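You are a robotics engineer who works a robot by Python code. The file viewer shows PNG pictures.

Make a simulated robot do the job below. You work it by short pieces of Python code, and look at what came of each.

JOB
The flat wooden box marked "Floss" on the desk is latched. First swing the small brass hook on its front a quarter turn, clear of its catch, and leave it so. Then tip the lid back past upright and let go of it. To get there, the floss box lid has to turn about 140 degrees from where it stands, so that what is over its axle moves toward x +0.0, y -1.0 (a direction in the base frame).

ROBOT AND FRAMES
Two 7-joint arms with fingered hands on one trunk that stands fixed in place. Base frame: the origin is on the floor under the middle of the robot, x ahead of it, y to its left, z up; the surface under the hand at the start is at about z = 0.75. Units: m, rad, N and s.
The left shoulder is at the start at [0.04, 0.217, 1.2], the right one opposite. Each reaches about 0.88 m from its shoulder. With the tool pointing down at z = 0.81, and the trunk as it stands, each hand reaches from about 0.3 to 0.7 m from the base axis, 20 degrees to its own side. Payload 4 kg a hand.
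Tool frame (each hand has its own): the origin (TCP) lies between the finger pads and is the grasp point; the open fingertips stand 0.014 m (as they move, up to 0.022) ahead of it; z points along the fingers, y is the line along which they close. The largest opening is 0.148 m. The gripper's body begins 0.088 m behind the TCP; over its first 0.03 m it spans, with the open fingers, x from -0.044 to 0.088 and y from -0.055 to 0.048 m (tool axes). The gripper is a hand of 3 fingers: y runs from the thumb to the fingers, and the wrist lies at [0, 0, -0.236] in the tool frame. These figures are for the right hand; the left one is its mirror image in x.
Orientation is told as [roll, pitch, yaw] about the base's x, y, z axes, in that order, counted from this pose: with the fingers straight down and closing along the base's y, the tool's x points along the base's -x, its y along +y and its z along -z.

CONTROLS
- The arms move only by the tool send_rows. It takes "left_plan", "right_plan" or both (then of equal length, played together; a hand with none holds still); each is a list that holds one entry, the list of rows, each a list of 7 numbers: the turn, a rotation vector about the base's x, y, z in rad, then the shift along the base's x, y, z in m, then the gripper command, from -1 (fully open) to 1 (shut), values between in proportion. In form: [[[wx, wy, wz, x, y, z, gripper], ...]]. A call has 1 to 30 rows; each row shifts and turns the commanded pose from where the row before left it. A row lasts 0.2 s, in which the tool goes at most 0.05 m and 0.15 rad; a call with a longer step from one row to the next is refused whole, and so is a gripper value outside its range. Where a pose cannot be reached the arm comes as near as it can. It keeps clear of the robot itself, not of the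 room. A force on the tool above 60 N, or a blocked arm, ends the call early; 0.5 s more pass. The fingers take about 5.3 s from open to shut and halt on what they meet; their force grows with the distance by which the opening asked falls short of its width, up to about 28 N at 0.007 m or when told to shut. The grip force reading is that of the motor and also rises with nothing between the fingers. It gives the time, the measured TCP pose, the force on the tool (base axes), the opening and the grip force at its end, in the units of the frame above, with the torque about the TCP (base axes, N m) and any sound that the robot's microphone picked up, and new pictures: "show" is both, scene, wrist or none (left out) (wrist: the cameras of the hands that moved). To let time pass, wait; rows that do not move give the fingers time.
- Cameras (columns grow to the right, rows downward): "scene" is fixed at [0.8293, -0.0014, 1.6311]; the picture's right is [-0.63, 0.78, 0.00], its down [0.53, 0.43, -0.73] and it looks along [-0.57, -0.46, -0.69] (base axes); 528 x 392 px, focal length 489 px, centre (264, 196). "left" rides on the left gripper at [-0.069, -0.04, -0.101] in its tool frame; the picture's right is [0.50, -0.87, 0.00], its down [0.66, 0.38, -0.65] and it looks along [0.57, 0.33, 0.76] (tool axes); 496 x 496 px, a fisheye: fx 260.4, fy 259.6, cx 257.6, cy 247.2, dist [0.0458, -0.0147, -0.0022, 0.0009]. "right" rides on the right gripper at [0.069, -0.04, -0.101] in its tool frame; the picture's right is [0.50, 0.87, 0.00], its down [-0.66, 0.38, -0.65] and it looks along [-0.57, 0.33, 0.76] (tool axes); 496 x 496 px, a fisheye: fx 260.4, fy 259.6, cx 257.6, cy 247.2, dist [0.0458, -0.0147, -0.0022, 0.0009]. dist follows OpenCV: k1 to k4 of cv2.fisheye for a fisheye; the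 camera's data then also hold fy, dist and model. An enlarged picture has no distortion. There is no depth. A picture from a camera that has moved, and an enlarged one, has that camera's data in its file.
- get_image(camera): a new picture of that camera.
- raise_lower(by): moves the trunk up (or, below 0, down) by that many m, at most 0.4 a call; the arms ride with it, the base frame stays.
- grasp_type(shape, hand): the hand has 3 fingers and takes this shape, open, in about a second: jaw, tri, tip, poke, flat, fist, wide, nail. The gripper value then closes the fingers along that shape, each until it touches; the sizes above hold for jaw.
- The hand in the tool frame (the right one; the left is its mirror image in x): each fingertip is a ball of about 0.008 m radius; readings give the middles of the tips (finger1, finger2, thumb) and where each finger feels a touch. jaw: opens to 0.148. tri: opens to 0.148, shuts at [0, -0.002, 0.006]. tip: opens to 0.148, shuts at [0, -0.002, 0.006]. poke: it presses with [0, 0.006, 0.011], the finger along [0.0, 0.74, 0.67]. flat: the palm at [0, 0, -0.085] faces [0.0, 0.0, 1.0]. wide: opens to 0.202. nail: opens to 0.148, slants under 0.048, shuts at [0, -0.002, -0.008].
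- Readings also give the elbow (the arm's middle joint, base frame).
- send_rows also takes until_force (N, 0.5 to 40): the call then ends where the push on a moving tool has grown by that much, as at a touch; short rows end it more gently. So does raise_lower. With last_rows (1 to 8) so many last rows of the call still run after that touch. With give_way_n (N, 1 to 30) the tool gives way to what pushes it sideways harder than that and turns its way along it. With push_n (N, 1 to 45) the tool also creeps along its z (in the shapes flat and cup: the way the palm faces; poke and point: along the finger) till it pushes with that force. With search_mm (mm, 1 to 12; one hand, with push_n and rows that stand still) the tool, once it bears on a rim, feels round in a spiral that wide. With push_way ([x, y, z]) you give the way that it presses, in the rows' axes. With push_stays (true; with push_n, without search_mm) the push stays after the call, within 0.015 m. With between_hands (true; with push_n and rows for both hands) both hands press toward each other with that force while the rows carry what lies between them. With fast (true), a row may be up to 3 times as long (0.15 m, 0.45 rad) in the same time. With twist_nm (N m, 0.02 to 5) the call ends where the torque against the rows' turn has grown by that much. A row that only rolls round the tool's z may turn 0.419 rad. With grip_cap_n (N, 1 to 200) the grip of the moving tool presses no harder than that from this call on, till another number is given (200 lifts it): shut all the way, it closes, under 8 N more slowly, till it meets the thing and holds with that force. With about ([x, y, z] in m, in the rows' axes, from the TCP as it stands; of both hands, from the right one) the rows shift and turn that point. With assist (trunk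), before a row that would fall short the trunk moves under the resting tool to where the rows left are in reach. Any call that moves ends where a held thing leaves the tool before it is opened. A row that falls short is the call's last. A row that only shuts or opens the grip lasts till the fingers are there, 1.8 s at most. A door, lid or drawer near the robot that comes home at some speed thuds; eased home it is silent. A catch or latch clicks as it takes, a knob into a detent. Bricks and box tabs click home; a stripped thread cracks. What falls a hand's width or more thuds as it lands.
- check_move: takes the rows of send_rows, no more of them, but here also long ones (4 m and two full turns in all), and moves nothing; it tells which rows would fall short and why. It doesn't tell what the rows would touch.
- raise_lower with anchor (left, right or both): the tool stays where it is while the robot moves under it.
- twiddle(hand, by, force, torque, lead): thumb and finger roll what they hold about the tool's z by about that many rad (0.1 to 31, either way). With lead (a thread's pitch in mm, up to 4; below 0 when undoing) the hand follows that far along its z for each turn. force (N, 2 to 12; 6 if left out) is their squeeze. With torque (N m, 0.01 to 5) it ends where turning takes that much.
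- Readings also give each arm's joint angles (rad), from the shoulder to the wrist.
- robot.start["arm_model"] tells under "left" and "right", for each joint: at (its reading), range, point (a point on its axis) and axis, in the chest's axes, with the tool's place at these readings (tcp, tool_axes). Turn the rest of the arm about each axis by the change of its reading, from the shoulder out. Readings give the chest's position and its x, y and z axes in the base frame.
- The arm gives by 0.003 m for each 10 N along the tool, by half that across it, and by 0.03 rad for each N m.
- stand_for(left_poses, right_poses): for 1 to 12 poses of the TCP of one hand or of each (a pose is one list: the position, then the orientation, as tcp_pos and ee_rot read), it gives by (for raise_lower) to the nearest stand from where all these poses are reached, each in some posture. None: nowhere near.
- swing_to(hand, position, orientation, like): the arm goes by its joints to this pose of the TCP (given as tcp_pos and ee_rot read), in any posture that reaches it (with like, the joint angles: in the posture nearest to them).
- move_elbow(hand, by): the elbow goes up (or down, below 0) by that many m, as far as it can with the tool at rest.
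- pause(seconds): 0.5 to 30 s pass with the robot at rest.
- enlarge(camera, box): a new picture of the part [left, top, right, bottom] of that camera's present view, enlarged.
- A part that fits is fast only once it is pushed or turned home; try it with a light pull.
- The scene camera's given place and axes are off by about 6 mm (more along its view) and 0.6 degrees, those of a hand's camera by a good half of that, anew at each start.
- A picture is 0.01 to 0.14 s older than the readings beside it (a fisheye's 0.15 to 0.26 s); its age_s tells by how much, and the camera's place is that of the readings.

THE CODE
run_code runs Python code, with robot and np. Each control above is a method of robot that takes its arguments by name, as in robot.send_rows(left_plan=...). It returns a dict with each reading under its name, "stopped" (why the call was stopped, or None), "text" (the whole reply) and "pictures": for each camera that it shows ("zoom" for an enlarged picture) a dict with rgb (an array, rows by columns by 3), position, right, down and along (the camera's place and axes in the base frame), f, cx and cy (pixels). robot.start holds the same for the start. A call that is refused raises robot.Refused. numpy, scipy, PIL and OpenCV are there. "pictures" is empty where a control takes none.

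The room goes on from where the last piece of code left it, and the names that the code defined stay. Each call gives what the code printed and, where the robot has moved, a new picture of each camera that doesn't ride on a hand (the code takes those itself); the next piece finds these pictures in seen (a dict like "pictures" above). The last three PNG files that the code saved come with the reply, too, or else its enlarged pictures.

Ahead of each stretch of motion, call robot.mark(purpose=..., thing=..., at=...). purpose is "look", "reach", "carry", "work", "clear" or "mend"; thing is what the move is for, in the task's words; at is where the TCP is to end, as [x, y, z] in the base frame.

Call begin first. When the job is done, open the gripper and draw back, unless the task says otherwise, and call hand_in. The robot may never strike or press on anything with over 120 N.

Request:
begin()

```text
The code runs in /workdir/runs/start0.
t: 0.0
left_tcp_pos: [0.4523, -0.0112, 1.1753]
left_ee_rot: [0.0, 0.001, 0.001]
left_contact_force: [0.0, -0.6, -0.6]
left_wrist_torque: [0.01, 0.01, 0.01]
left_gripper_width: 0.148
left_gripper_force: 0.1
left_shape: jaw
left_fingertips: [[-0.0703, 0.0408, 0.0059], [0.0712, 0.0417, 0.0058], [0.0001, -0.082, 0.0061]]
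left_joint angles: [1.967, 0.18, -1.443, 1.515, -1.976, 2.222, -0.958]
left_elbow: [0.3763, 0.2533, 1.3455]
right_tcp_pos: [0.3395, -0.407, 1.1762]
right_ee_rot: [0.001, -0.003, -0.003]
right_contact_force: [0.3, 0.0, 0.4]
right_wrist_torque: [0.0, 0.0, 0.01]
right_gripper_width: 0.1478
right_gripper_force: 0.1
right_shape: jaw
right_fingertips: [[0.0707, 0.0413, 0.0055], [-0.0705, 0.0408, 0.0062], [0.0, -0.0817, 0.0065]]
right_joint angles: [-0.049, 2.154, 0.298, 1.974, -1.539, 1.859, 1.48]
right_elbow: [0.078, -0.5141, 1.4062]
trunk travel left (down, up): [-0.371, 0.135]
chest position: [0.0051, -0.002, 1.1996]
chest axes: [[1.0, -0.0004, -0.0037], [0.0004, 1.0, 0.0018], [0.0037, -0.0018, 1.0]]
at 0 s; pictures: scene
```

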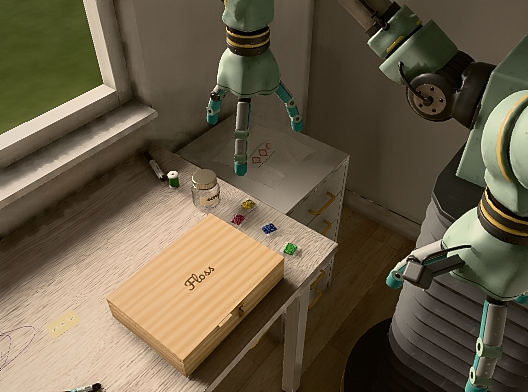

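```python
from PIL import Image
print(robot.start.keys())
print(robot.start['arm_model'])
def save(p,name):
    Image.fromarray(np.asarray(p['rgb']).astype(np.uint8)).save(name)
r=robot.enlarge(camera='scene',box=[90,190,310,390]); z1=r['pictures']['zoom']; save(z1,'z1.png')
print({k:v for k,v in z1.items() if k!='rgb'}, z1['rgb'].shape)
r=robot.enlarge(camera='scene',box=[205,275,275,345]); z2=r['pictures']['zoom']; save(z2,'z2.png')
print({k:v for k,v in z2.items() if k!='rgb'})
L0=robot.get_image(camera='left')['pictures']['left']
R0=robot.get_image(camera='right')['pictures']['right']
Image.fromarray(np.hstack([L0['rgb'],R0['rgb']])).save('lr.png')
print({k:v for k,v in L0.items() if k!='rgb'})
print({k:v for k,v in R0.items() if k!='rgb'})
```

```text
dict_keys(['stopped', 'text', 't', 'left_tcp_pos', 'left_ee_rot', 'left_contact_force', 'left_wrist_torque', 'left_gripper_width', 'left_gripper_force', 'left_shape', 'left_fingertips', 'left_joint angles', 'left_elbow', 'right_tcp_pos', 'right_ee_rot', 'right_contact_force', 'right_wrist_torque', 'right_gripper_width', 'right_gripper_force', 'right_shape', 'right_fingertips', 'right_joint angles', 'right_elbow', 'trunk travel left (down, up)', 'chest position', 'chest axes', 'pictures', 'arm_model'])
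{'left': {'at': [1.96681, 0.18012, -1.44391, 1.51582, -1.97624, 2.22111, -0.95836], 'range': [[-1.15192, 2.96706], [-0.40143, 2.56563], [-2.56563, 2.56563], [0.03491, 2.51327], [-2.86234, 2.86234], [-2.86234, 2.86234], [-3.00197, 3.00197]], 'point': [[0.0356, 0.1486, 0.0007], [0.0356, 0.2187, 0.0006], [0.1349, 0.2384, 0.0425], [0.37, 0.2551, 0.1459], [0.4116, 0.1764, 0.1756], [0.4426, -0.0058, 0.2149], [0.443, -0.006, 0.1599]], 'axis': [[0.0, -1.0, 0.0018], [-0.3891, 0.0017, 0.9212], [-0.9063, -0.1798, -0.3825], [0.4069, -0.1262, -0.9047], [-0.1641, 0.9642, -0.2083], [0.494, 0.7109, 0.5006], [-0.006, 0.0036, 1.0]], 'slides': [False, False, False, False, False, False, False], 'tcp': [0.444, -0.0066, -0.0207], 'tool_axes': [[-1.0, -0.0011, -0.006], [-0.0011, 1.0, -0.0036], [0.006, -0.0036, -1.0]]}, 'right': {'at': [-0.04869, 2.15443, 0.2981, 1.97397, -1.53938, 1.85825, 1.48039], 'range': [[-1.15192, 2.96706], [-0.40143, 2.56563], [-2.56563, 2.56563], [0.03491, 2.51327], [-2.86234, 2.86234], [-2.86234, 2.86234], [-3.00197, 3.00197]], 'point': [[0.0356, -0.1443, 0.0012], [0.0356, -0.2144, 0.0013], [0.0383, -0.3057, 0.0618], [0.0737, -0.5139, 0.209], [0.1639, -0.4927, 0.2239], [0.3299, -0.4028, 0.218], [0.3304, -0.4029, 0.163]], 'axis': [[0.0, -1.0, 0.0018], [-0.999, 0.0001, 0.045], [0.0248, -0.8335, 0.552], [-0.2575, 0.5282, 0.8091], [0.8788, 0.4762, -0.0312], [0.0848, 0.861, -0.5015], [0.0085, -0.0024, -1.0]], 'slides': [False, False, False, False, False, False, False], 'tcp': [0.3319, -0.4033, -0.0177], 'tool_axes': [[-1.0, 0.0028, -0.0085], [0.0028, 1.0, -0.0023], [0.0085, -0.0024, -1.0]]}}
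{'position': array([ 8.2930e-01, -1.4000e-03,  1.6311e+00]), 'right': array([-0.6266,  0.7794,  0.    ]), 'down': array([ 0.534 ,  0.4293, -0.7284]), 'along': array([-0.5677, -0.4564, -0.6852]), 'f': 957.7, 'cx': 389.4, 'cy': 11.8, 'age_s': 0.066} (392, 528, 3)
{'position': array([ 8.2930e-01, -1.4000e-03,  1.6311e+00]), 'right': array([-0.6266,  0.7794,  0.    ]), 'down': array([ 0.534 ,  0.4293, -0.7284]), 'along': array([-0.5677, -0.4564, -0.6852]), 'f': 2736.2, 'cx': 398.4, 'cy': -442.4, 'age_s': 0.066}
{'position': array([ 0.5216, -0.0502,  1.2741]), 'right': array([-5.001e-01, -8.660e-01, -1.000e-04]), 'down': array([-0.6554,  0.3785,  0.6536]), 'along': array([-0.566 ,  0.327 , -0.7568]), 'f': 260.4, 'cx': 257.6, 'cy': 247.2, 'fy': 259.6, 'dist': array([ 0.0458, -0.0147, -0.0022,  0.0009]), 'model': 'fisheye', 'age_s': 0.189}
{'position': array([ 0.2714, -0.4475,  1.2759]), 'right': array([-0.496 ,  0.8683,  0.0014]), 'down': array([0.6554, 0.3732, 0.6567]), 'along': array([ 0.5697,  0.3265, -0.7542]), 'f': 260.4, 'cx': 257.6, 'cy': 247.2, 'fy': 259.6, 'dist': array([ 0.0458, -0.0147, -0.0022,  0.0009]), 'model': 'fisheye', 'age_s': 0.216}
at 0 s; pictures: z1.png, z2.png, lr.png
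```

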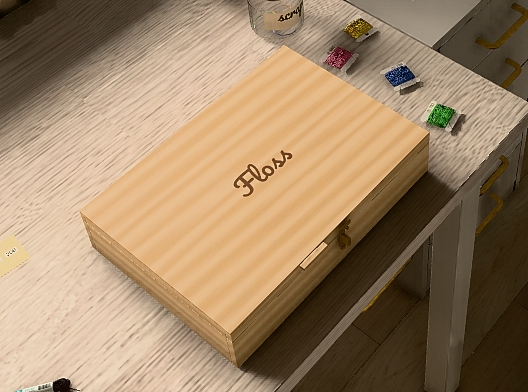

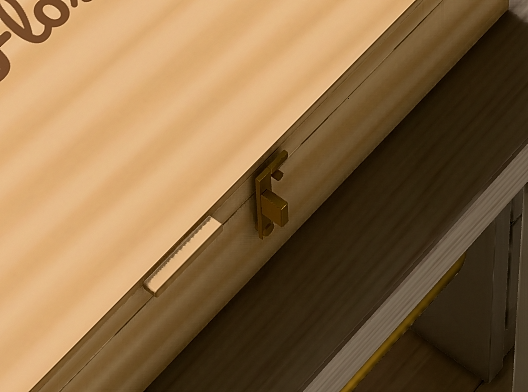

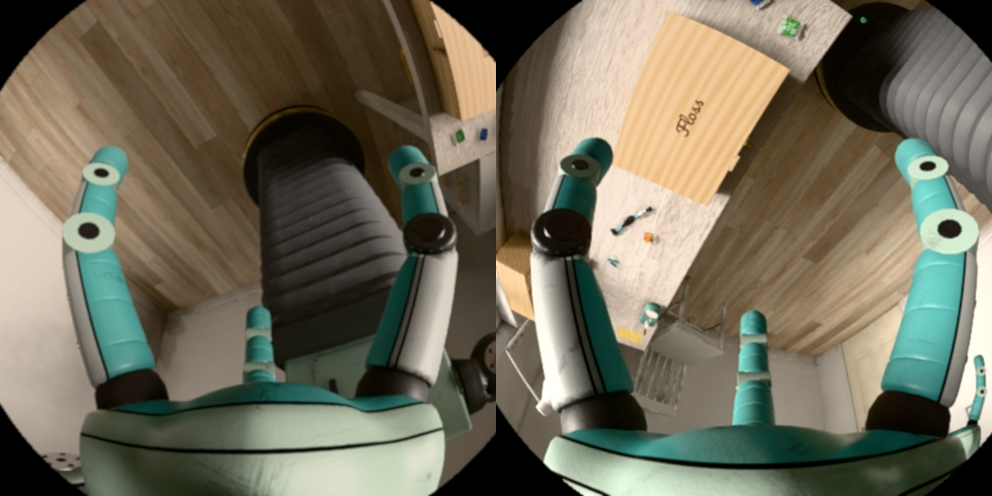

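```python
def zoom(cam,box,name):
    p=robot.enlarge(camera=cam,box=box)['pictures']['zoom']; save(p,name); return p
z3=zoom('scene',[226,290,258,320],'z3.png')
z4=zoom('right',[100,0,320,220],'z4.png')
z5=zoom('left',[410,10,496,130],'z5.png')
for z in (z3,z4,z5): print({k:v for k,v in z.items() if k!='rgb'},z['rgb'].shape)
```

```text
{'position': array([ 8.2930e-01, -1.4000e-03,  1.6311e+00]), 'right': array([-0.6266,  0.7794,  0.    ]), 'down': array([ 0.534 ,  0.4293, -0.7284]), 'along': array([-0.5677, -0.4564, -0.6852]), 'f': 6384.4, 'cx': 551.5, 'cy': -1228.3, 'age_s': 0.066} (392, 528, 3)
{'position': array([ 0.2714, -0.4475,  1.2759]), 'right': array([-0.496 ,  0.8683,  0.0014]), 'down': array([0.6554, 0.3732, 0.6567]), 'along': array([ 0.5697,  0.3265, -0.7542]), 'f': 325.2, 'cx': 360.4, 'cy': 530.3, 'age_s': 0.216} (496, 496, 3)
{'position': array([ 0.5216, -0.0502,  1.2741]), 'right': array([-5.001e-01, -8.660e-01, -1.000e-04]), 'down': array([-0.6554,  0.3785,  0.6536]), 'along': array([-0.566 ,  0.327 , -0.7568]), 'f': 309.3, 'cx': -167.6, 'cy': 663.1, 'age_s': 0.189} (496, 496, 3)
at 0 s; pictures: z3.png, z4.png, z5.png
```

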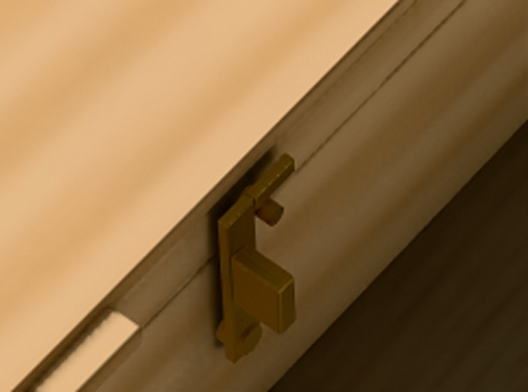

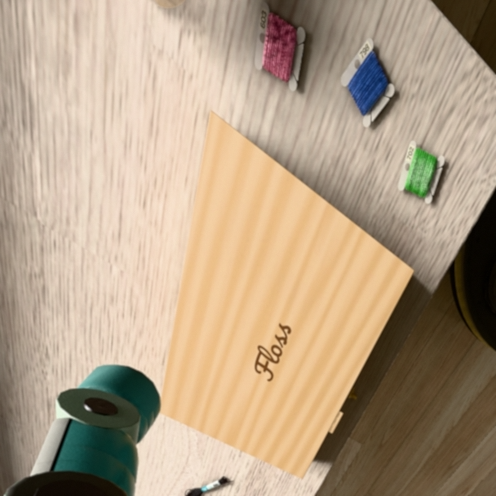

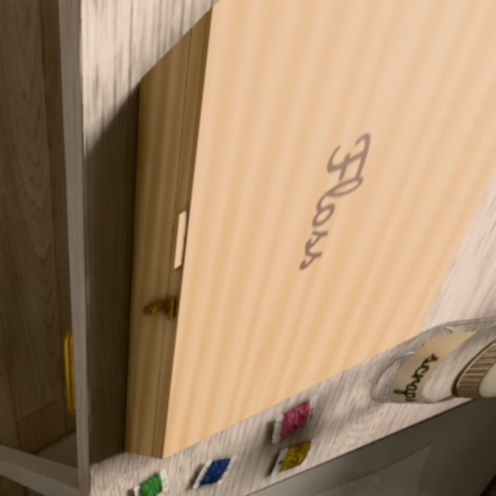

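```python
import cv2
def ray(p,uv):
    u,v=uv
    if p.get('model')=='fisheye':
        K=np.array([[p['f'],0,p['cx']],[0,p['fy'],p['cy']],[0,0,1]])
        x,y=cv2.fisheye.undistortPoints(np.array([[[u,v]]],float),K,np.array(p['dist'],float))[0,0]
    else:
        x=(u-p['cx'])/p['f'];y=(v-p['cy'])/p['f']
    d=x*np.array(p['right'])+y*np.array(p['down'])+np.array(p['along'])
    return np.array(p['position']),d/np.linalg.norm(d)
def proj(p,X):
    X=np.array(X,float)-p['position']
    c=np.array([X@p['right'],X@p['down'],X@p['along']])
    if p.get('model')=='fisheye':
        K=np.array([[p['f'],0,p['cx']],[0,p['fy'],p['cy']],[0,0,1]])
        return cv2.fisheye.projectPoints(c.reshape(1,1,3),np.zeros(3),np.zeros(3),K,np.array(p['dist'],float))[0].ravel()
    return np.array([p['cx']+p['f']*c[0]/c[2],p['cy']+p['f']*c[1]/c[2]])
def tri(*obs):
    A=np.zeros((3,3));b=np.zeros(3);rs=[ray(p,uv) for p,uv in obs]
    for o,d in rs:
        M=np.eye(3)-np.outer(d,d);A+=M;b+=M@o
    X=np.linalg.solve(A,b)
    return X.round(4),[round(float(np.linalg.norm(np.cross(X-o,d))),4) for o,d in rs]
def onplane(p,uv,ax,val):
    o,d=ray(p,uv);return (o+d*(val-o[ax])/d[ax]).round(4)
print('back -x',tri((z1,(284,45)),(z4,(212,111))))
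print('front -x',tri((z1,(429,133)),(z4,(413.5,271)),(z5,(164,458))))
print('front +x',tri((z1,(231,334)),(z4,(303,478))))
print('back +x',tri((z1,(80,212)),(z4,(161,414))))
print('bottom front -x',tri((z1,(428,169)),(z5,(125,452))))
for uv in [(284,45),(429,133),(231,334),(80,212)]: print(onplane(z1,uv,2,0.81))
z6=zoom('left',[432,72,462,102],'z6.png')
z7=zoom('right',[222,135,262,180],'z7.png')
```

```text
back -x (array([ 0.2593, -0.6195,  0.7906]), [0.0056, 0.0056])
front -x (array([ 0.2617, -0.389 ,  0.8034]), [0.0095, 0.0054, 0.0044])
front +x (array([ 0.5754, -0.3887,  0.8062]), [0.0039, 0.0039])
back +x (array([ 0.5781, -0.6113,  0.8027]), [0.0016, 0.0016])
bottom front -x (array([ 0.2273, -0.4238,  0.674 ]), [0.001, 0.001])
[ 0.2743 -0.6108  0.81  ]
[ 0.2737 -0.392   0.81  ]
[ 0.5783 -0.3905  0.81  ]
[ 0.5806 -0.6078  0.81  ]
at 0 s; pictures: z6.png, z7.png
```

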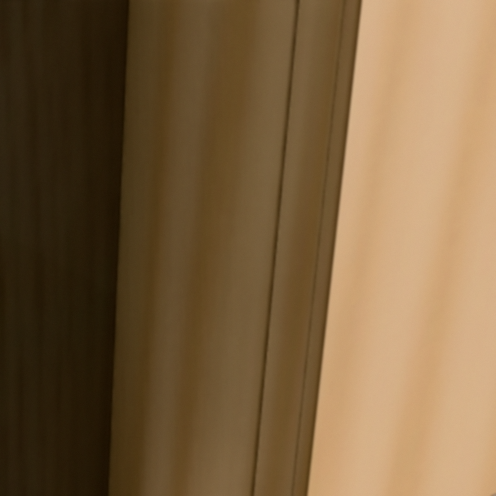

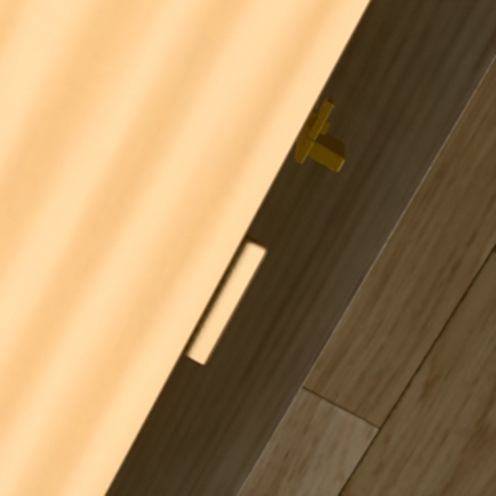

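```python
o,d=ray(z5,(160,308)); c=proj(L0,o+d*0.6); print(c)
z6=zoom('left',[int(c[0]-12),int(c[1]-17),int(c[0]+12),int(c[1]+7)],'z6.png')
print({k:v for k,v in z6.items() if k!='rgb'})
print({k:v for k,v in z7.items() if k!='rgb'})
def crop(p,box,s,name,gain=1.0):
    im=Image.fromarray(np.clip(np.asarray(p['rgb']).astype(float)*gain,0,255).astype(np.uint8)).crop(box)
    im.resize((im.width*s,im.height*s),Image.BICUBIC).save(name)
crop(z3,(180,130,340,380),4,'c3.png',2.0)
crop(z7,(270,80,370,190),8,'c7.png',1.6)
```

```text
[439.7055441   50.43169311]
{'position': array([ 0.5216, -0.0502,  1.2741]), 'right': array([-5.001e-01, -8.660e-01, -1.000e-04]), 'down': array([-0.6554,  0.3785,  0.6536]), 'along': array([-0.566 ,  0.327 , -0.7568]), 'f': 1518.9, 'cx': -1403.8, 'cy': 2093.4, 'age_s': 0.189}
{'position': array([ 0.2714, -0.4475,  1.2759]), 'right': array([-0.496 ,  0.8683,  0.0014]), 'down': array([0.6554, 0.3732, 0.6567]), 'along': array([ 0.5697,  0.3265, -0.7542]), 'f': 1850.3, 'cx': 365.9, 'cy': 917.8, 'age_s': 0.216}
at 0 s; pictures: z6.png, c3.png, c7.png
```

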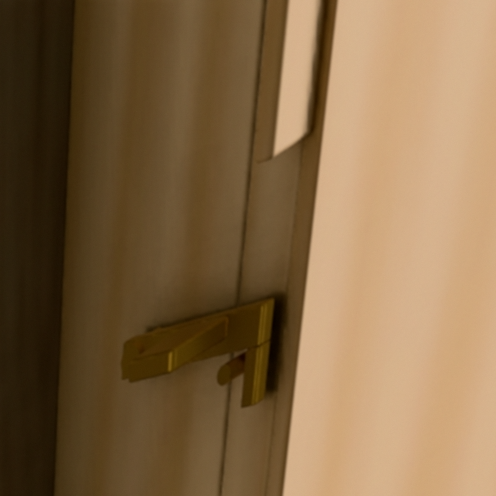

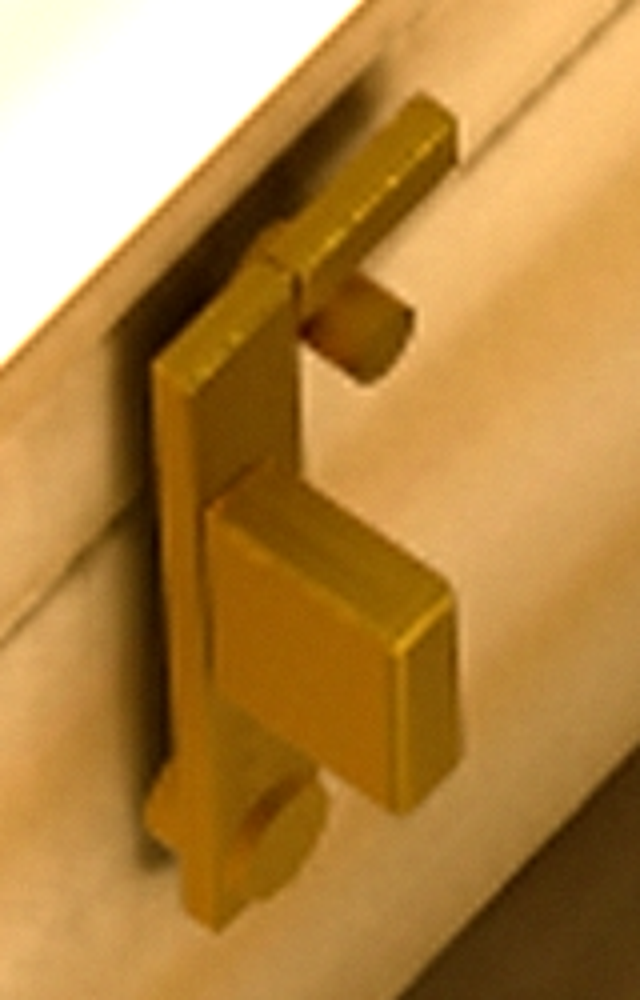

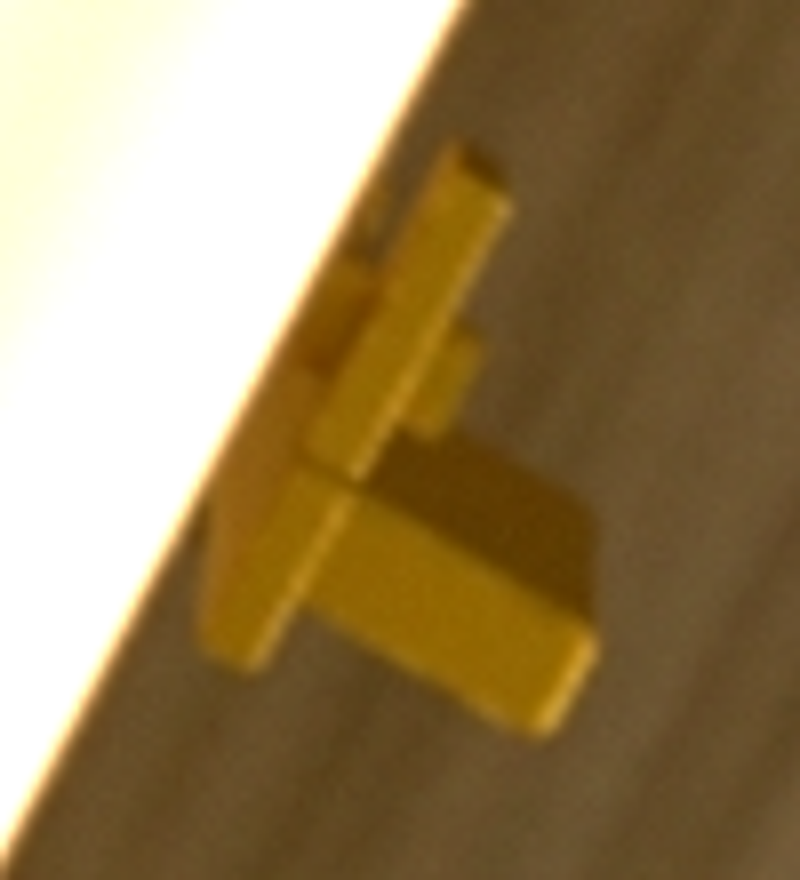

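```python
c3=lambda u,v:(180+u/4-0.375,130+v/4-0.375)
c7=lambda u,v:(270+u/8-0.44,80+v/8-0.44)
pts={'pad+x':(c3(395,648),c7(545,738),(170,352)),
'pad-x':(c3(452,590),c7(598,640),(169,371)),
'armtop':(c3(190,395),c7(262,668),(261,304)),
'nose':(c3(455,120),c7(510,205),(251,405)),
'tab-x':((140,326),(267,248),(273,157))}
for k,(a,b,c) in pts.items():
    print(k,'hands',tri((z7,b),(z6,c)),'S+R',tri((z3,a),(z7,b)),'all',tri((z3,a),(z7,b),(z6,c)))
print('corner',tri((z4,(413.5,271)),(z5,(164,458))))
print('green',tri((z4,(422,172)),(z5,(151,486))),'blue',tri((z4,(368,83)),(z5,(214,471))),'pink',tri((z4,(279,47)),(z5,(295,419))))
crop(z6,(100,270,300,430),5,'c6.png',2.0)
```

```text
pad+x hands (array([ 0.4173, -0.37  ,  0.7961]), [0.0017, 0.0017]) S+R (array([ 0.4228, -0.3748,  0.7941]), [0.0054, 0.0054]) all (array([ 0.4201, -0.3738,  0.7928]), [0.0079, 0.0035, 0.0055])
pad-x hands (array([ 0.414 , -0.3701,  0.7958]), [0.0015, 0.0015]) S+R (array([ 0.4194, -0.3748,  0.794 ]), [0.0055, 0.0055]) all (array([ 0.4167, -0.3739,  0.7927]), [0.0079, 0.0036, 0.0053])
armtop hands (array([ 0.4175, -0.38  ,  0.804 ]), [0.0015, 0.0015]) S+R (array([ 0.4229, -0.3847,  0.8017]), [0.0054, 0.0054]) all (array([ 0.4203, -0.3839,  0.8007]), [0.0078, 0.0036, 0.0053])
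nose hands (array([ 0.4016, -0.38  ,  0.8038]), [0.0015, 0.0015]) S+R (array([ 0.407 , -0.3848,  0.8018]), [0.0055, 0.0055]) all (array([ 0.4043, -0.3839,  0.8006]), [0.008, 0.0036, 0.0054])
tab-x hands (array([ 0.4398, -0.3781,  0.8066]), [0.0016, 0.0016]) S+R (array([ 0.4454, -0.3826,  0.804 ]), [0.0052, 0.0052]) all (array([ 0.4427, -0.3819,  0.803 ]), [0.0076, 0.0035, 0.0053])
corner (array([ 0.2592, -0.3849,  0.8065]), [0.0002, 0.0002])
green (array([ 0.1841, -0.4199,  0.7375]), [0.0028, 0.0028]) blue (array([ 0.1605, -0.5026,  0.7347]), [0.0013, 0.0013]) pink (array([ 0.1839, -0.5869,  0.7349]), [0.0002, 0.0002])
at 0 s; pictures: c6.png
```

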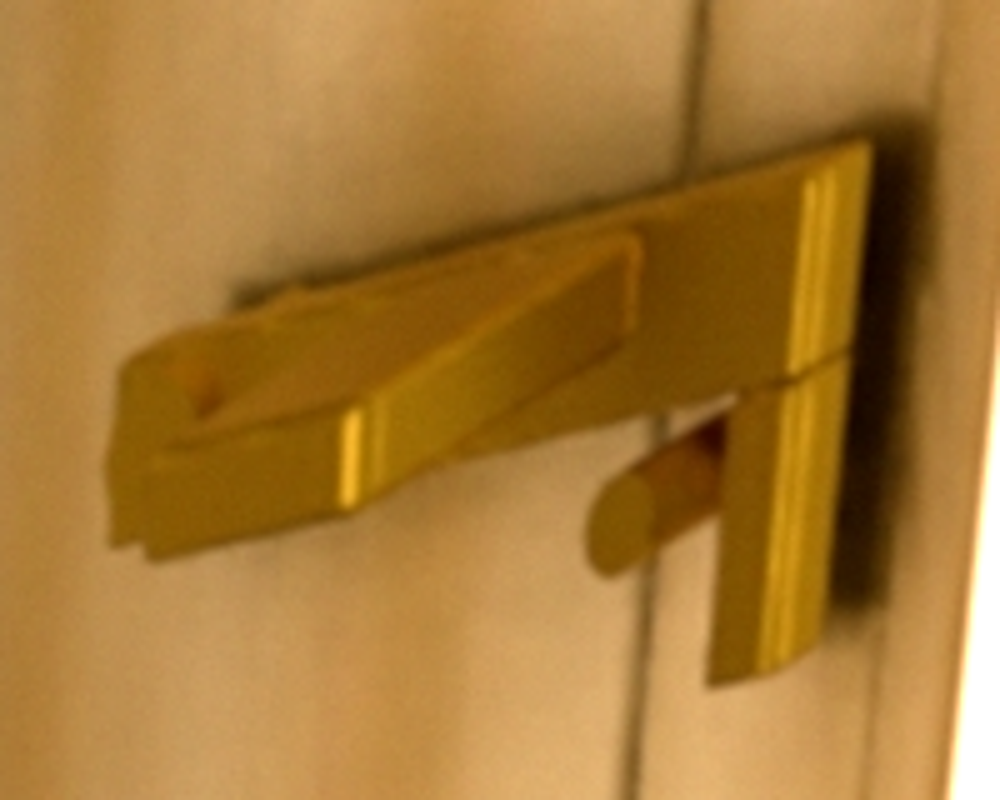

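```python
def shifted(p,uv,X):
    o,d=ray(p,uv); X=np.array(X); q=dict(p); off=(X-o)-d*((X-o)@d); q['position']=o+off; return q,off
A=[0.4175,-0.380,0.804]
z3s,offS=shifted(z3,c3(190,395),A); z6s,offL=shifted(z6,(261,304),A); z7s,offR=shifted(z7,c7(262,668),A)
def sh(p,off): q=dict(p); q['position']=p['position']+off; return q
z2s=sh(z2,offS); z1s=sh(z1,offS); z4s=sh(z4,offR); z5s=sh(z5,offL)
print(offS,offL,offR)
c6=lambda u,v:(100+u/5-0.4,270+v/5-0.4)
print('pad top +x',tri((z3s,c3(395,648)),(z7s,c7(545,738)),(z6s,c6(350,408))))
print('pad top -x',tri((z3s,c3(452,590)),(z7s,c7(598,640)),(z6s,c6(348,508))))
print('pad bot +x',onplane(z3s,c3(402,812),1,-0.370),onplane(z6s,c6(152,458),1,-0.370))
print('pad root top',onplane(z3s,c3(210,510),1,-0.380),'bot',onplane(z3s,c3(218,680),1,-0.380))
print('arm bot',onplane(z3s,c3(217,932),1,-0.380),onplane(z6s,c6(122,368),1,-0.380))
print('pivot',onplane(z3s,c3(283,842),1,-0.379))
print('pin',tri((z3s,c3(385,345)),(z6s,c6(618,522))))
print('tab',tri((z3s,(140,326)),(z7s,(267,248)),(z6s,(273,157))),tri((z2s,(155,293)),(z7s,(204,365))))
print('tab inner',onplane(z7s,(247,240),2,0.8066),onplane(z7s,(187,356),2,0.8066))
print('tab bottom',onplane(z6s,(255,163),1,-0.378))
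print('seam',onplane(z6s,(237,295),1,-0.385),'lidtop',onplane(z6s,(303,300),1,-0.385),'lidplate',onplane(z6s,(287,280),1,-0.385),'bottom',onplane(z6s,(62,350),1,-0.385))
for uv in [(284,45),(429,133),(231,334),(80,212)]: print(onplane(z1s,uv,2,0.811))
for uv in [(212,111),(413.5,271),(303,478),(161,414)]: print(onplane(z4s,uv,2,0.811))
print(onplane(z7s,(300,132),2,0.811),onplane(z7s,(106,492),2,0.811))
print('bottom',onplane(z1s,(240,369),1,-0.385),'desk edge',onplane(z1s,(526,112),2,0.745),onplane(z1s,(300,356),2,0.745))
print('jar',tri((seen_sc:=robot.start['pictures']['scene'],(204,178)),(z5,(490,365))))
```

```text
[-0.00929386  0.00837443  0.00060425] [ 0.00125798 -0.00077642  0.00026134] [-0.00127983  0.00085768 -0.00027875]
pad top +x (array([ 0.4174, -0.37  ,  0.7961]), [0.0002, 0.0001, 0.0002])
pad top -x (array([ 0.414 , -0.3701,  0.796 ]), [0.0001, 0.0, 0.0001])
pad bot +x [ 0.4176 -0.37    0.7855] [ 0.4174 -0.37    0.7849]
pad root top [ 0.4168 -0.38    0.7955] bot [ 0.4169 -0.38    0.7841]
arm bot [ 0.4178 -0.38    0.7677] [ 0.4175 -0.38    0.7675]
pivot [ 0.4149 -0.379   0.7714]
pin (array([ 0.4085, -0.3782,  0.7985]), [0.0, 0.0])
tab (array([ 0.4398, -0.378 ,  0.8064]), [0.0002, 0.0001, 0.0001]) (array([ 0.4754, -0.3776,  0.8071]), [0.0006, 0.0006])
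tab inner [ 0.4405 -0.3835  0.8066] [ 0.476  -0.3831  0.8066]
tab bottom [ 0.4398 -0.378   0.8023]
seam [ 0.4185 -0.385   0.7905] lidtop [ 0.4146 -0.385   0.8072] lidplate [ 0.4185 -0.385   0.8028] bottom [ 0.4179 -0.385   0.7406]
[ 0.2653 -0.6022  0.811 ]
[ 0.2647 -0.3835  0.811 ]
[ 0.5691 -0.382   0.811 ]
[ 0.5714 -0.5991  0.811 ]
[ 0.2559 -0.6065  0.811 ]
[ 0.2578 -0.3846  0.811 ]
[ 0.5682 -0.3855  0.811 ]
[ 0.5702 -0.6059  0.811 ]
[ 0.4091 -0.385   0.811 ] [ 0.5208 -0.3858  0.811 ]
bottom [ 0.566  -0.385   0.7341] desk edge [ 0.1199 -0.3428  0.745 ] [ 0.5229 -0.344   0.745 ]
jar (array([ 0.1422, -0.7655,  0.7457]), [0.0005, 0.0005])
at 0 s; pictures: none, as the robot has not moved
```

```python
z8=zoom('scene',[120,130,340,290],'z8.png')
z9=zoom('scene',[170,20,330,185],'z9.png')
z10=zoom('right',[20,0,260,200],'z10.png')
S0=sh(robot.start['pictures']['scene'],offS)
print('wall base',onplane(S0,(380,222),2,0),onplane(S0,(415,240),2,0))
print('jar bottom',onplane(S0,(207,200),2,0.74))
for z in (0.8,0.82,0.84,0.86): print('jar top',onplane(S0,(204,178),2,z))
print('desk back',onplane(S0,(150,160),2,0.74),onplane(S0,(0,265),2,0.74))
for z in (0.85,0.9,0.95): print('sill',onplane(S0,(158,113),2,z),onplane(S0,(0,205),2,z))
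```

```text
wall base [-0.7308 -0.5531  0.    ] [-0.7301 -0.3774  0.    ]
jar bottom [ 0.1875 -0.6946  0.74  ]
jar top [ 0.1752 -0.7105  0.8   ]
jar top [ 0.1907 -0.6932  0.82  ]
jar top [ 0.2062 -0.676   0.84  ]
jar top [ 0.2217 -0.6587  0.86  ]
desk back [ 0.1693 -0.9389  0.74  ] [ 0.6461 -0.9174  0.74  ]
sill [ 0.0926 -0.9654  0.85  ] [ 0.5746 -0.9661  0.85  ]
sill [ 0.1391 -0.9032  0.9   ] [ 0.5903 -0.9038  0.9   ]
sill [ 0.1856 -0.841   0.95  ] [ 0.606  -0.8416  0.95  ]
at 0 s; pictures: z8.png, z9.png, z10.png
```

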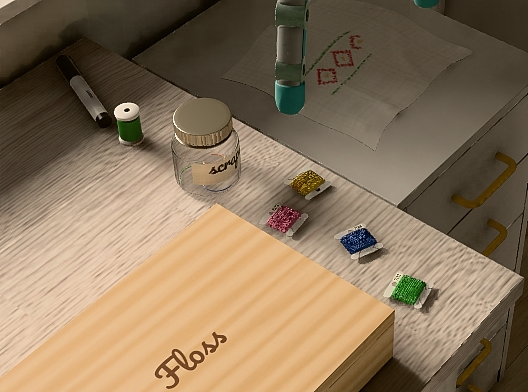

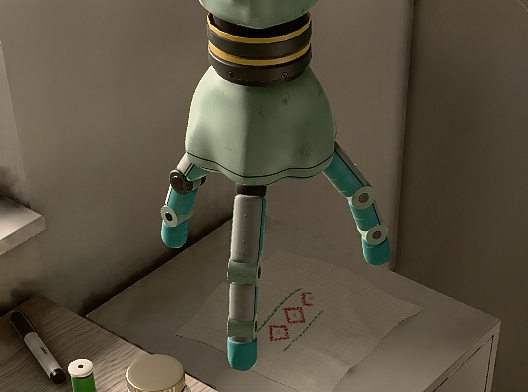

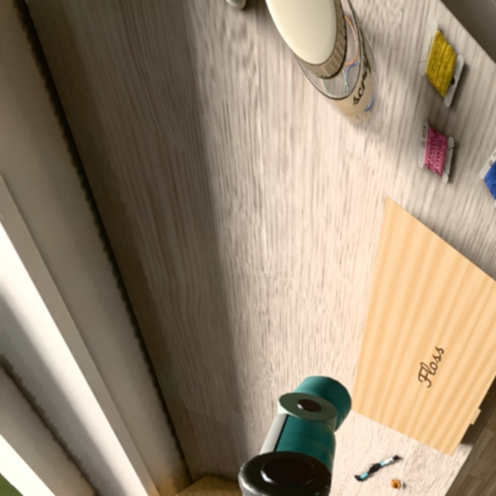

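```python
from scipy.spatial.transform import Rotation as Rot
RZ=np.diag([-1.,1,-1])
def Rof(e): return Rot.from_euler('xyz',e).as_matrix()@RZ
def eof(R): return Rot.from_matrix(R@RZ).as_euler('xyz')
def Rx(d): return Rot.from_euler('x',d,degrees=True).as_matrix()
def Ry(d): return Rot.from_euler('y',d,degrees=True).as_matrix()
def Rz(d): return Rot.from_euler('z',d,degrees=True).as_matrix()
def frame(z,y):
    z=np.array(z,float);z/=np.linalg.norm(z);y=np.array(y,float);y-=z*(y@z);y/=np.linalg.norm(y)
    return np.column_stack([np.cross(y,z),y,z])
def rows_of(poses,g):
    out=[]
    for i,((p0,R0_),(p1,R1)) in enumerate(zip(poses[:-1],poses[1:])):
        gi=g[i] if hasattr(g,'__len__') else g
        out.append([*map(float,Rot.from_matrix(R1@R0_.T).as_rotvec()),*map(float,np.array(p1)-np.array(p0)),float(gi)])
    return out
st=robot.start
def pose(r,h): return np.array(r[h+'_tcp_pos']),Rof(r[h+'_ee_rot'])
H=np.array([0,-0.605,0.792])
Rg0=frame([0.88,-0.42,0.2],[0,0,1]); pg0=np.array([0.283,-0.415,0.811])
def lidpose(th,p=pg0,R=Rg0): return H+Rx(th)@(p-H),Rx(th)@R
ps=[pose(st,'right'),lidpose(30,pg0-0.07*Rg0[:,2])]+[lidpose(t) for t in range(30,151,10)]
rr=rows_of(ps,0); print(np.round(rr[0],2))
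print(robot.check_move(right_plan=[rr])['text'])
def Rleft(phi,yaw): 
    f=np.radians(phi); return Rz(yaw)@frame([0,-np.cos(f),-np.sin(f)],[0,-np.sin(f),np.cos(f)])
for yaw in (0,15):
    RL=Rleft(45,yaw)
    ps=[pose(st,'left'),([0.405,-0.32,0.81],RL),([0.405,-0.368,0.795],RL),([0.435,-0.368,0.785],RL),([0.46,-0.37,0.795],RL),([0.46,-0.40,0.91],RL)]
    rl=rows_of(ps,-1);print(np.round(rl[0],2))
    print(robot.check_move(left_plan=[rl])['text'])
```

```text
[ 1.35 -1.37 -1.89 -0.12 -0.01 -0.27  0.  ]
right hand would fall short: row 1, 2, 3, 4, 5, 6, 7, 8, 9, 10, 14 (row 1: joint 4 at its end (1 is at the shoulder); short by 0.169 m and 1.553 rad; the last pose is in reach with the trunk moved by -0.1 m; with assist the robot looks for a place from which the rows are in reach)
right fingertips at the last pose, as now bent (base frame): [[0.311, -0.855, 0.87], [0.25, -0.744, 0.805], [0.303, -0.73, 0.937]]
[ 0.    1.2   2.9  -0.05 -0.31 -0.37 -1.  ]
left hand would fall short: row 3, 4, 5 (row 3: the arm would meet the robot's body; short by 0.019 m and 0.0 rad; no clear posture reaches the last pose from here; it does with the tool turned by [-0.192, -0.14, 0.122] rad about the base axes; with assist the robot looks for a place from which the rows are in reach)
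left fingertips at the last pose, as now bent (base frame): [[0.388, -0.432, 0.935], [0.53, -0.432, 0.935], [0.459, -0.345, 0.848]]
[ 0.15 -1.11 -2.68 -0.05 -0.31 -0.37 -1.  ]
left hand would fall short: row 3, 4, 5 (row 3: the arm would meet the robot's body; short by 0.004 m and 0.0 rad; no clear posture reaches the last pose from here; it does with the tool turned by [-0.14, -0.175, 0.122] rad about the base axes; with assist the robot looks for a place from which the rows are in reach)
left fingertips at the last pose, as now bent (base frame): [[0.399, -0.449, 0.935], [0.536, -0.412, 0.935], [0.445, -0.346, 0.848]]
at 0 s; pictures: scene
```

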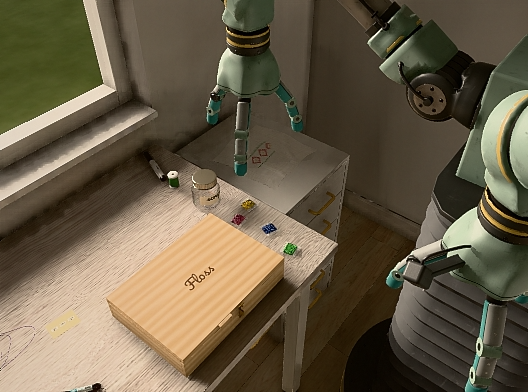

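```python
from scipy.optimize import least_squares
AM=st['arm_model']; CP=np.array(st['chest position']); CA=np.array(st['chest axes']).T
def fk(h,q,dz=0,pts=False):
    m=AM[h];R=np.eye(3);t=np.zeros(3);P=[]
    for i in range(7):
        a=np.array(m['axis'][i]);a=a/np.linalg.norm(a);p=np.array(m['point'][i])
        P.append(CP+[0,0,dz]+CA@(R@p+t))
        Ri=Rot.from_rotvec(a*(q[i]-m['at'][i])).as_matrix()
        t=t+R@(p-Ri@p);R=R@Ri
    p=CP+[0,0,dz]+CA@(R@np.array(m['tcp'])+t);Rt=CA@R@np.array(m['tool_axes']).T
    return (p,Rt,np.array(P)) if pts else (p,Rt)
def ik(h,p,R,q0,dz=0,w=0.003):
    rg=np.array(AM[h]['range']);q0=np.clip(q0,rg[:,0]+.03,rg[:,1]-.03)
    def f(q):
        a,b=fk(h,q,dz);return np.r_[a-p,0.25*Rot.from_matrix(b@R.T).as_rotvec(),w*(q-q0)]
    s=least_squares(f,q0,bounds=(rg[:,0]+.02,rg[:,1]-.02),max_nfev=40)
    return s.x,np.linalg.norm(s.fun[:6])
for h in('left','right'):
    p,R,P=fk(h,st[h+'_joint angles'],pts=True);print(p.round(3),eof(R).round(3));print(P.round(3))
for dz in (0,-0.15):
    q=np.array(st['right_joint angles']);print('dz',dz)
    for th in (150,140,120,90,60,45,30):
        p,R=lidpose(th)
        if th==150:
            best=sorted([ik('right',p,R,np.r_[0,1.2,0,1,a,b,c],dz) for a in(-1.5,0,1.5) for b in(-1.5,1.5) for c in(-2,0,2)],key=lambda s:s[1])
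            for b in best[:6]: print('   ',b[0].round(2),round(b[1],4))
            q=best[0][0]
        q,e=ik('right',p,R,q,dz);print(th,q.round(2),round(e,4),fk('right',q,dz,True)[2][3].round(2))
```

```text
[ 0.449 -0.009  1.178] [-0.003 -0.002  0.002]
[[ 0.041  0.147  1.2  ]
 [ 0.041  0.217  1.2  ]
 [ 0.14   0.236  1.242]
 [ 0.376  0.253  1.345]
 [ 0.417  0.174  1.374]
 [ 0.449 -0.008  1.413]
 [ 0.449 -0.008  1.358]]
[ 0.337 -0.405  1.18 ] [ 0.    -0.004 -0.003]
[[ 0.041 -0.146  1.2  ]
 [ 0.041 -0.216  1.2  ]
 [ 0.044 -0.308  1.261]
 [ 0.079 -0.516  1.407]
 [ 0.17  -0.495  1.422]
 [ 0.336 -0.405  1.415]
 [ 0.336 -0.405  1.36 ]]
dz 0
    [-0.01  1.14  0.87  0.19  2.42 -1.9   1.35] 0.0176
    [ 0.11  1.12  1.44  0.19  1.79 -2.    1.4 ] 0.0176
    [ 0.02  1.13  1.    0.19  2.27 -1.92  1.36] 0.0176
    [-0.04  1.26 -0.66  0.19 -2.35 -1.79  1.16] 0.0176
    [-0.03  1.27 -0.76  0.2  -2.26 -1.79  1.15] 0.0176
    [ 0.03  1.28 -1.09  0.2  -1.98 -1.8   1.13] 0.0176
150 [-0.01  1.14  0.87  0.19  2.42 -1.9   1.35] 0.0176 [ 0.06 -0.56  1.07]
140 [-0.28  1.01  1.07  0.69  2.37 -1.77  1.44] 0.0001 [ 0.01 -0.54  1.03]
120 [-0.41  0.76  1.27  1.42  2.05 -1.61  1.57] 0.0001 [-0.05 -0.49  0.97]
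90 [-0.34  0.47  1.31  2.1   1.68 -1.59  1.52] 0.0001 [-0.06 -0.41  0.9 ]
60 [-0.21  0.03  1.26  2.47  1.35 -1.45  0.95] 0.0001 [-0.03 -0.25  0.84]
45 [-0.18 -0.26  1.24  2.48  1.31 -1.2   0.34] 0.0001 [-0.01 -0.15  0.84]
30 [-0.36 -0.38  1.    2.34  1.39 -0.7  -0.38] 0.0002 [-0.07 -0.1   0.87]
dz -0.15
    [-0.58  1.25  1.07  0.61 -1.51  1.85 -2.61] 0.0001
    [-0.2   1.19  1.25  0.61  2.4  -2.1   1.9 ] 0.0001
    [-0.74  1.73 -1.02  0.61  0.63  2.02  2.97] 0.0001
    [-0.36  1.7  -1.17  0.61 -1.44 -1.91  1.15] 0.0001
    [-0.46  1.23  1.13  0.6   2.67 -1.92  1.76] 0.0002
    [-0.82  1.74 -1.    0.61 -1.1  -2.05  1.18] 0.0002
150 [-0.59  1.25  1.07  0.61 -1.51  1.85 -2.61] 0.0 [ 0.   -0.57  0.97]
140 [-0.69  1.13  1.33  1.   -1.65  1.71 -2.42] 0.0001 [-0.04 -0.56  0.94]
120 [-0.73  0.98  1.5   1.53 -1.86  1.59 -2.24] 0.0001 [-0.08 -0.54  0.92]
90 [-0.72  0.83  1.55  2.16 -2.18  1.49 -2.09] 0.0001 [-0.11 -0.51  0.88]
60 [-0.73  0.64  1.4   2.49 -2.39  1.23 -2.25] 0.0398 [-0.14 -0.46  0.84]
45 [-0.76  0.41  1.13  2.49 -2.41  0.72 -2.49] 0.0711 [-0.17 -0.39  0.81]
30 [-0.68  0.12  0.8   2.49 -2.68  0.34 -2.72] 0.0649 [-0.17 -0.28  0.76]
at 0 s; pictures: none, as the robot has not moved
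```

```python
def Rside(al,be):
    a,b=np.radians([al,be]);return frame([np.cos(a)*np.cos(b),-np.sin(a)*np.cos(b),np.sin(b)],[0,0,1])
def jpath(h,q0,q1,p0R0,p1R1,n):
    # poses along a joint interpolation, with model error blended out
    a0,b0=fk(h,q0);a1,b1=fk(h,q1);out=[]
    e0=Rot.from_matrix(p0R0[1]@b0.T).as_rotvec();e1=Rot.from_matrix(p1R1[1]@b1.T).as_rotvec()
    for s in np.linspace(0,1,n+1):
        a,b=fk(h,q0+(q1-q0)*s)
        out.append((a+(1-s)*(p0R0[0]-a0)+s*(p1R1[0]-a1),Rot.from_rotvec((1-s)*e0+s*e1).as_matrix()@Rot.from_matrix(b).as_matrix()))
    return out
qR0=np.array(st['right_joint angles'])
for al,be in ((0,15),(8,15)):
    Rg=Rside(al,be);q=np.array([-0.7,0.6,1.0,2.2,-1.8,1.0,-2.0]);print(al,be)
    pre=lidpose(30,pg0-0.06*Rg[:,2],Rg)
    q,e=ik('right',*pre,q);qpre=q.copy();print('pre',q.round(2),round(e,4),fk('right',q,0,True)[2][[3,5]].round(2).tolist())
    for th in (30,45,60,90,120,140,148):
        q,e=ik('right',*lidpose(th,pg0,Rg),q);print(th,q.round(2),round(e,4),fk('right',q,0,True)[2][[3,5]].round(2).tolist())
    ps=jpath('right',qR0,qpre,pose(st,'right'),pre,14)
    print(np.array([p for p,_ in ps]).round(2).tolist())
    ps+=[lidpose(t,pg0,Rg) for t in range(30,151,10)]
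    print(robot.check_move(right_plan=[rows_of(ps,0)])['text'])
for phi,yaw in ((45,25),(35,15),(35,25),(40,25)):
    RL=Rleft(phi,yaw)
    ps=[pose(st,'left'),([0.43,-0.15,1.0],Rleft(70,-80)),([0.385,-0.32,0.81],RL),([0.405,-0.368,0.795],RL),([0.435,-0.368,0.785],RL),([0.455,-0.371,0.795],RL),([0.455,-0.40,0.91],RL)]
    print(phi,yaw,robot.check_move(left_plan=[rows_of(ps,-1)])['text'])
```

```text
0 15
pre [-0.97  0.3   0.4   1.96 -2.57 -0.8  -2.21] 0.0001 [[-0.23, -0.33, 0.98], [-0.0, -0.41, 0.84]]
30 [-0.84  0.34  0.41  2.   -2.59 -0.6  -2.3 ] 0.0 [[-0.19, -0.35, 0.95], [0.06, -0.42, 0.85]]
45 [-0.9   0.39  0.52  2.11 -2.44 -0.43 -2.17] 0.0 [[-0.2, -0.37, 0.97], [0.06, -0.44, 0.9]]
60 [-0.95  0.45  0.65  2.14 -2.28 -0.3  -2.01] 0.0 [[-0.21, -0.39, 0.99], [0.06, -0.47, 0.94]]
90 [-1.13  0.69  0.81  1.98 -2.04 -0.3  -1.46] 0.0001 [[-0.19, -0.47, 1.07], [0.06, -0.56, 0.98]]
120 [-1.13  0.87  0.83  1.58 -2.66 -0.45 -0.12] 0.0004 [[-0.15, -0.51, 1.09], [0.06, -0.66, 0.98]]
140 [-1.06  1.05  0.6   1.2  -2.54 -0.76  0.36] 0.0001 [[-0.09, -0.54, 1.1], [0.06, -0.72, 0.95]]
148 [-0.93  1.1   0.43  1.01 -2.51 -0.9   0.58] 0.0001 [[-0.07, -0.55, 1.09], [0.06, -0.74, 0.93]]
[[0.34, -0.41, 1.18], [0.38, -0.42, 1.13], [0.42, -0.43, 1.1], [0.45, -0.44, 1.06], [0.47, -0.44, 1.03], [0.49, -0.45, 1.0], [0.49, -0.46, 0.97], [0.49, -0.47, 0.95], [0.47, -0.48, 0.93], [0.45, -0.48, 0.91], [0.41, -0.49, 0.9], [0.37, -0.49, 0.89], [0.32, -0.48, 0.89], [0.28, -0.46, 0.89], [0.23, -0.44, 0.89]]
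every row is in reach
right fingertips at the last pose, as now bent (base frame): [[0.278, -0.86, 0.873], [0.278, -0.737, 0.802], [0.31, -0.739, 0.94]]
8 15
pre [-0.97  0.18  0.42  2.09 -2.57 -0.58 -2.41] 0.0001 [[-0.24, -0.29, 0.98], [0.0, -0.38, 0.86]]
30 [-0.82  0.22  0.45  2.11 -2.6  -0.38 -2.49] 0.0 [[-0.2, -0.31, 0.94], [0.06, -0.39, 0.87]]
45 [-0.85  0.26  0.6   2.23 -2.46 -0.13 -2.38] 0.0 [[-0.2, -0.33, 0.95], [0.06, -0.42, 0.92]]
60 [-0.86  0.33  0.76  2.26 -2.32  0.07 -2.23] 0.0 [[-0.2, -0.36, 0.96], [0.06, -0.46, 0.96]]
90 [-0.86  0.52  1.02  2.04 -1.68  0.39 -2.3 ] 0.0002 [[-0.18, -0.42, 0.99], [0.06, -0.56, 1.01]]
120 [-0.73  0.69  1.09  1.56 -1.36  0.81 -2.38] 0.0001 [[-0.13, -0.47, 0.99], [0.06, -0.68, 1.0]]
140 [-0.59  0.83  0.99  1.11 -1.24  1.1  -2.46] 0.0001 [[-0.07, -0.5, 1.0], [0.06, -0.75, 0.97]]
148 [-0.5   0.9   0.91  0.86 -1.22  1.24 -2.52] 0.0001 [[-0.04, -0.52, 1.01], [0.06, -0.77, 0.95]]
[[0.34, -0.41, 1.18], [0.38, -0.42, 1.13], [0.41, -0.42, 1.09], [0.44, -0.43, 1.05], [0.46, -0.43, 1.01], [0.47, -0.43, 0.98], [0.47, -0.43, 0.96], [0.47, -0.44, 0.93], [0.45, -0.44, 0.91], [0.43, -0.45, 0.9], [0.4, -0.46, 0.89], [0.36, -0.46, 0.88], [0.32, -0.46, 0.88], [0.27, -0.45, 0.89], [0.23, -0.44, 0.89]]
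right hand would fall short: row 22, 23, 24, 25, 26 (row 22: joint 1 at its end (1 is at the shoulder); short by 0.03 m and 0.157 rad; another posture of the arm reaches the last pose; with assist the robot looks for a place from which the rows are in reach)
right fingertips at the last pose, as now bent (base frame): [[0.288, -0.86, 0.873], [0.268, -0.739, 0.803], [0.309, -0.736, 0.938]]
45 25 left hand would fall short: row 4, 5, 6 (row 4: the arm would meet the robot's body; short by 0.031 m and 0.0 rad; no clear posture reaches the last pose from here; it does with the tool turned by [-0.244, -0.105, 0.0] rad about the base axes; with assist the robot looks for a place from which the rows are in reach)
left fingertips at the last pose, as now bent (base frame): [[0.404, -0.458, 0.935], [0.532, -0.399, 0.935], [0.431, -0.35, 0.848]]
35 15 every row is in reach
left fingertips at the last pose, as now bent (base frame): [[0.393, -0.444, 0.941], [0.53, -0.408, 0.941], [0.443, -0.358, 0.84]]
35 25 every row is in reach
left fingertips at the last pose, as now bent (base frame): [[0.402, -0.454, 0.941], [0.53, -0.394, 0.941], [0.436, -0.36, 0.84]]
40 25 left hand would fall short: row 5, 6 (row 5: the arm would meet the robot's body; short by 0.012 m and 0.0 rad; the last pose is in reach with the trunk moved by -0.05 m; with assist the robot looks for a place from which the rows are in reach)
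left fingertips at the last pose, as now bent (base frame): [[0.403, -0.456, 0.938], [0.531, -0.396, 0.938], [0.434, -0.355, 0.844]]
at 0 s; pictures: scene
```

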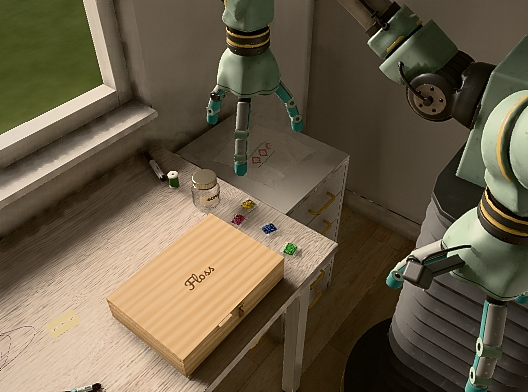

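```python
def smooth(s): return s*s*(3-2*s)
def swingtwist(Ra,Rb,s,sign):
    za,zb=Ra[:,2],Rb[:,2];ax=np.cross(za,zb);n=np.linalg.norm(ax);sw=ax/n*np.arctan2(n,za@zb) if n>1e-9 else np.zeros(3)
    tw=Rot.from_matrix((Rot.from_rotvec(sw).as_matrix()@Ra).T@Rb).as_rotvec()[2]
    if sign and np.sign(tw)!=sign: tw+=sign*2*np.pi
    return Rot.from_rotvec(sw*s).as_matrix()@Ra@Rot.from_rotvec([0,0,tw*s]).as_matrix(),tw
def bez(P,s):
    P=[np.array(p,float) for p in P]
    while len(P)>1: P=[a+(b-a)*s for a,b in zip(P[:-1],P[1:])]
    return P[0]
pR,RR=pose(st,'right')
for al,be,yg in ((0,15,-0.415),(0,10,-0.415),(-5,15,-0.415),(0,15,-0.425),(4,12,-0.42),(0,15,-0.408)):
    Rg=Rside(al,be);pg=np.array([0.283,yg,0.811]);pre=lidpose(30,pg-0.06*Rg[:,2],Rg)
    ps=[(bez([pR,[0.22,-0.43,1.05],pre[0]],s),swingtwist(RR,pre[1],s,-1)[0]) for s in np.linspace(0,1,15)]
    ps+=[lidpose(t,pg,Rg) for t in range(30,151,10)]
    print(al,be,yg,round(swingtwist(RR,pre[1],1,-1)[1],2),robot.check_move(right_plan=[rows_of(ps,0)])['text'].split('\n')[0])
pL,RL0=pose(st,'left');RL=Rleft(32,15)
for sg in (1,-1):
    ps=[(bez([pL,[0.41,-0.17,0.92],[0.395,-0.325,0.81]],s),swingtwist(RL0,RL,s,sg)[0]) for s in np.linspace(0,1,15)]
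    ps+=[([0.405,-0.372,0.795],RL),([0.44,-0.372,0.775],RL),([0.465,-0.376,0.79],RL),([0.465,-0.42,0.93],RL)]
    print(sg,swingtwist(RL0,RL,1,sg)[1],robot.check_move(left_plan=[rows_of(ps,-1)])['text'].split('\n')[0])
    q=np.array(st['left_joint angles'])
    for p,R in ps: q,e=ik('left',np.array(p),R,q)
    print(q.round(2),e)
```

```text
0 15 -0.415 -4.05 right hand would fall short: row 4, 5, 6, 7, 8, 9, 10, 11, 12, 13, 14, 15, 16, 17, 18, 19, 20, 21, 22, 23, 24 (row 4: joint 4 at its end (1 is at the shoulder); short by 0.013 m and 0.157 rad; another posture of the arm reaches the last pose; with assist the robot looks for a place from which the rows are in reach)
0 10 -0.415 -4.1 right hand would fall short: row 4, 5, 6, 7, 8, 9, 10, 11, 12, 13, 14, 15, 16, 17, 18, 19, 20, 21, 22, 23, 24 (row 4: joint 4 at its end (1 is at the shoulder); short by 0.009 m and 0.105 rad; another posture of the arm reaches the last pose; with assist the robot looks for a place from which the rows are in reach)
-5 15 -0.415 -4.12 right hand would fall short: row 4, 5, 6, 7, 8, 9, 10, 11, 12, 13, 14, 15, 16, 17, 18, 19, 20, 21, 22, 23, 24 (row 4: joint 4 at its end (1 is at the shoulder); short by 0.011 m and 0.14 rad; another posture of the arm reaches the last pose; with assist the robot looks for a place from which the rows are in reach)
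0 15 -0.425 -4.05 right hand would fall short: row 4, 5, 6, 7, 8, 9, 10, 11, 12, 13, 14, 15, 16, 17, 18, 19, 20, 21, 22, 23, 24 (row 4: joint 4 at its end (1 is at the shoulder); short by 0.013 m and 0.157 rad; another posture of the arm reaches the last pose; with assist the robot looks for a place from which the rows are in reach)
4 12 -0.42 -4.02 right hand would fall short: row 4, 5, 6, 7, 8, 9, 10, 11, 12, 13, 14, 15, 16, 17, 18, 19, 20, 21, 22, 23, 24 (row 4: joint 4 at its end (1 is at the shoulder); short by 0.012 m and 0.157 rad; another posture of the arm reaches the last pose; with assist the robot looks for a place from which the rows are in reach)
0 15 -0.408 -4.05 right hand would fall short: row 4, 5, 6, 7, 8, 9, 10, 11, 12, 13, 14, 15, 16, 17, 18, 19, 20, 21, 22, 23, 24 (row 4: joint 4 at its end (1 is at the shoulder); short by 0.013 m and 0.157 rad; another posture of the arm reaches the last pose; with assist the robot looks for a place from which the rows are in reach)
1 2.881328868725953 left hand would fall short: row 17 (row 17: the arm would meet the robot's body; short by 0.005 m and 0.0 rad; another posture of the arm reaches the last pose; with assist the robot looks for a place from which the rows are in reach)
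[ 1.22 -0.38 -1.61  1.04 -2.3   0.56 -2.98] 0.008835984674332623
-1 -3.4018564384536334 left hand would fall short: row 15, 16, 17, 18 (row 15: the arm would meet the robot's body; short by 0.007 m and 0.0 rad; another posture of the arm reaches the last pose; with assist the robot looks for a place from which the rows are in reach)
[ 1.06 -0.38 -1.36  1.04 -2.4   0.73  2.98] 0.013259651140395992
at 0 s; pictures: scene
```

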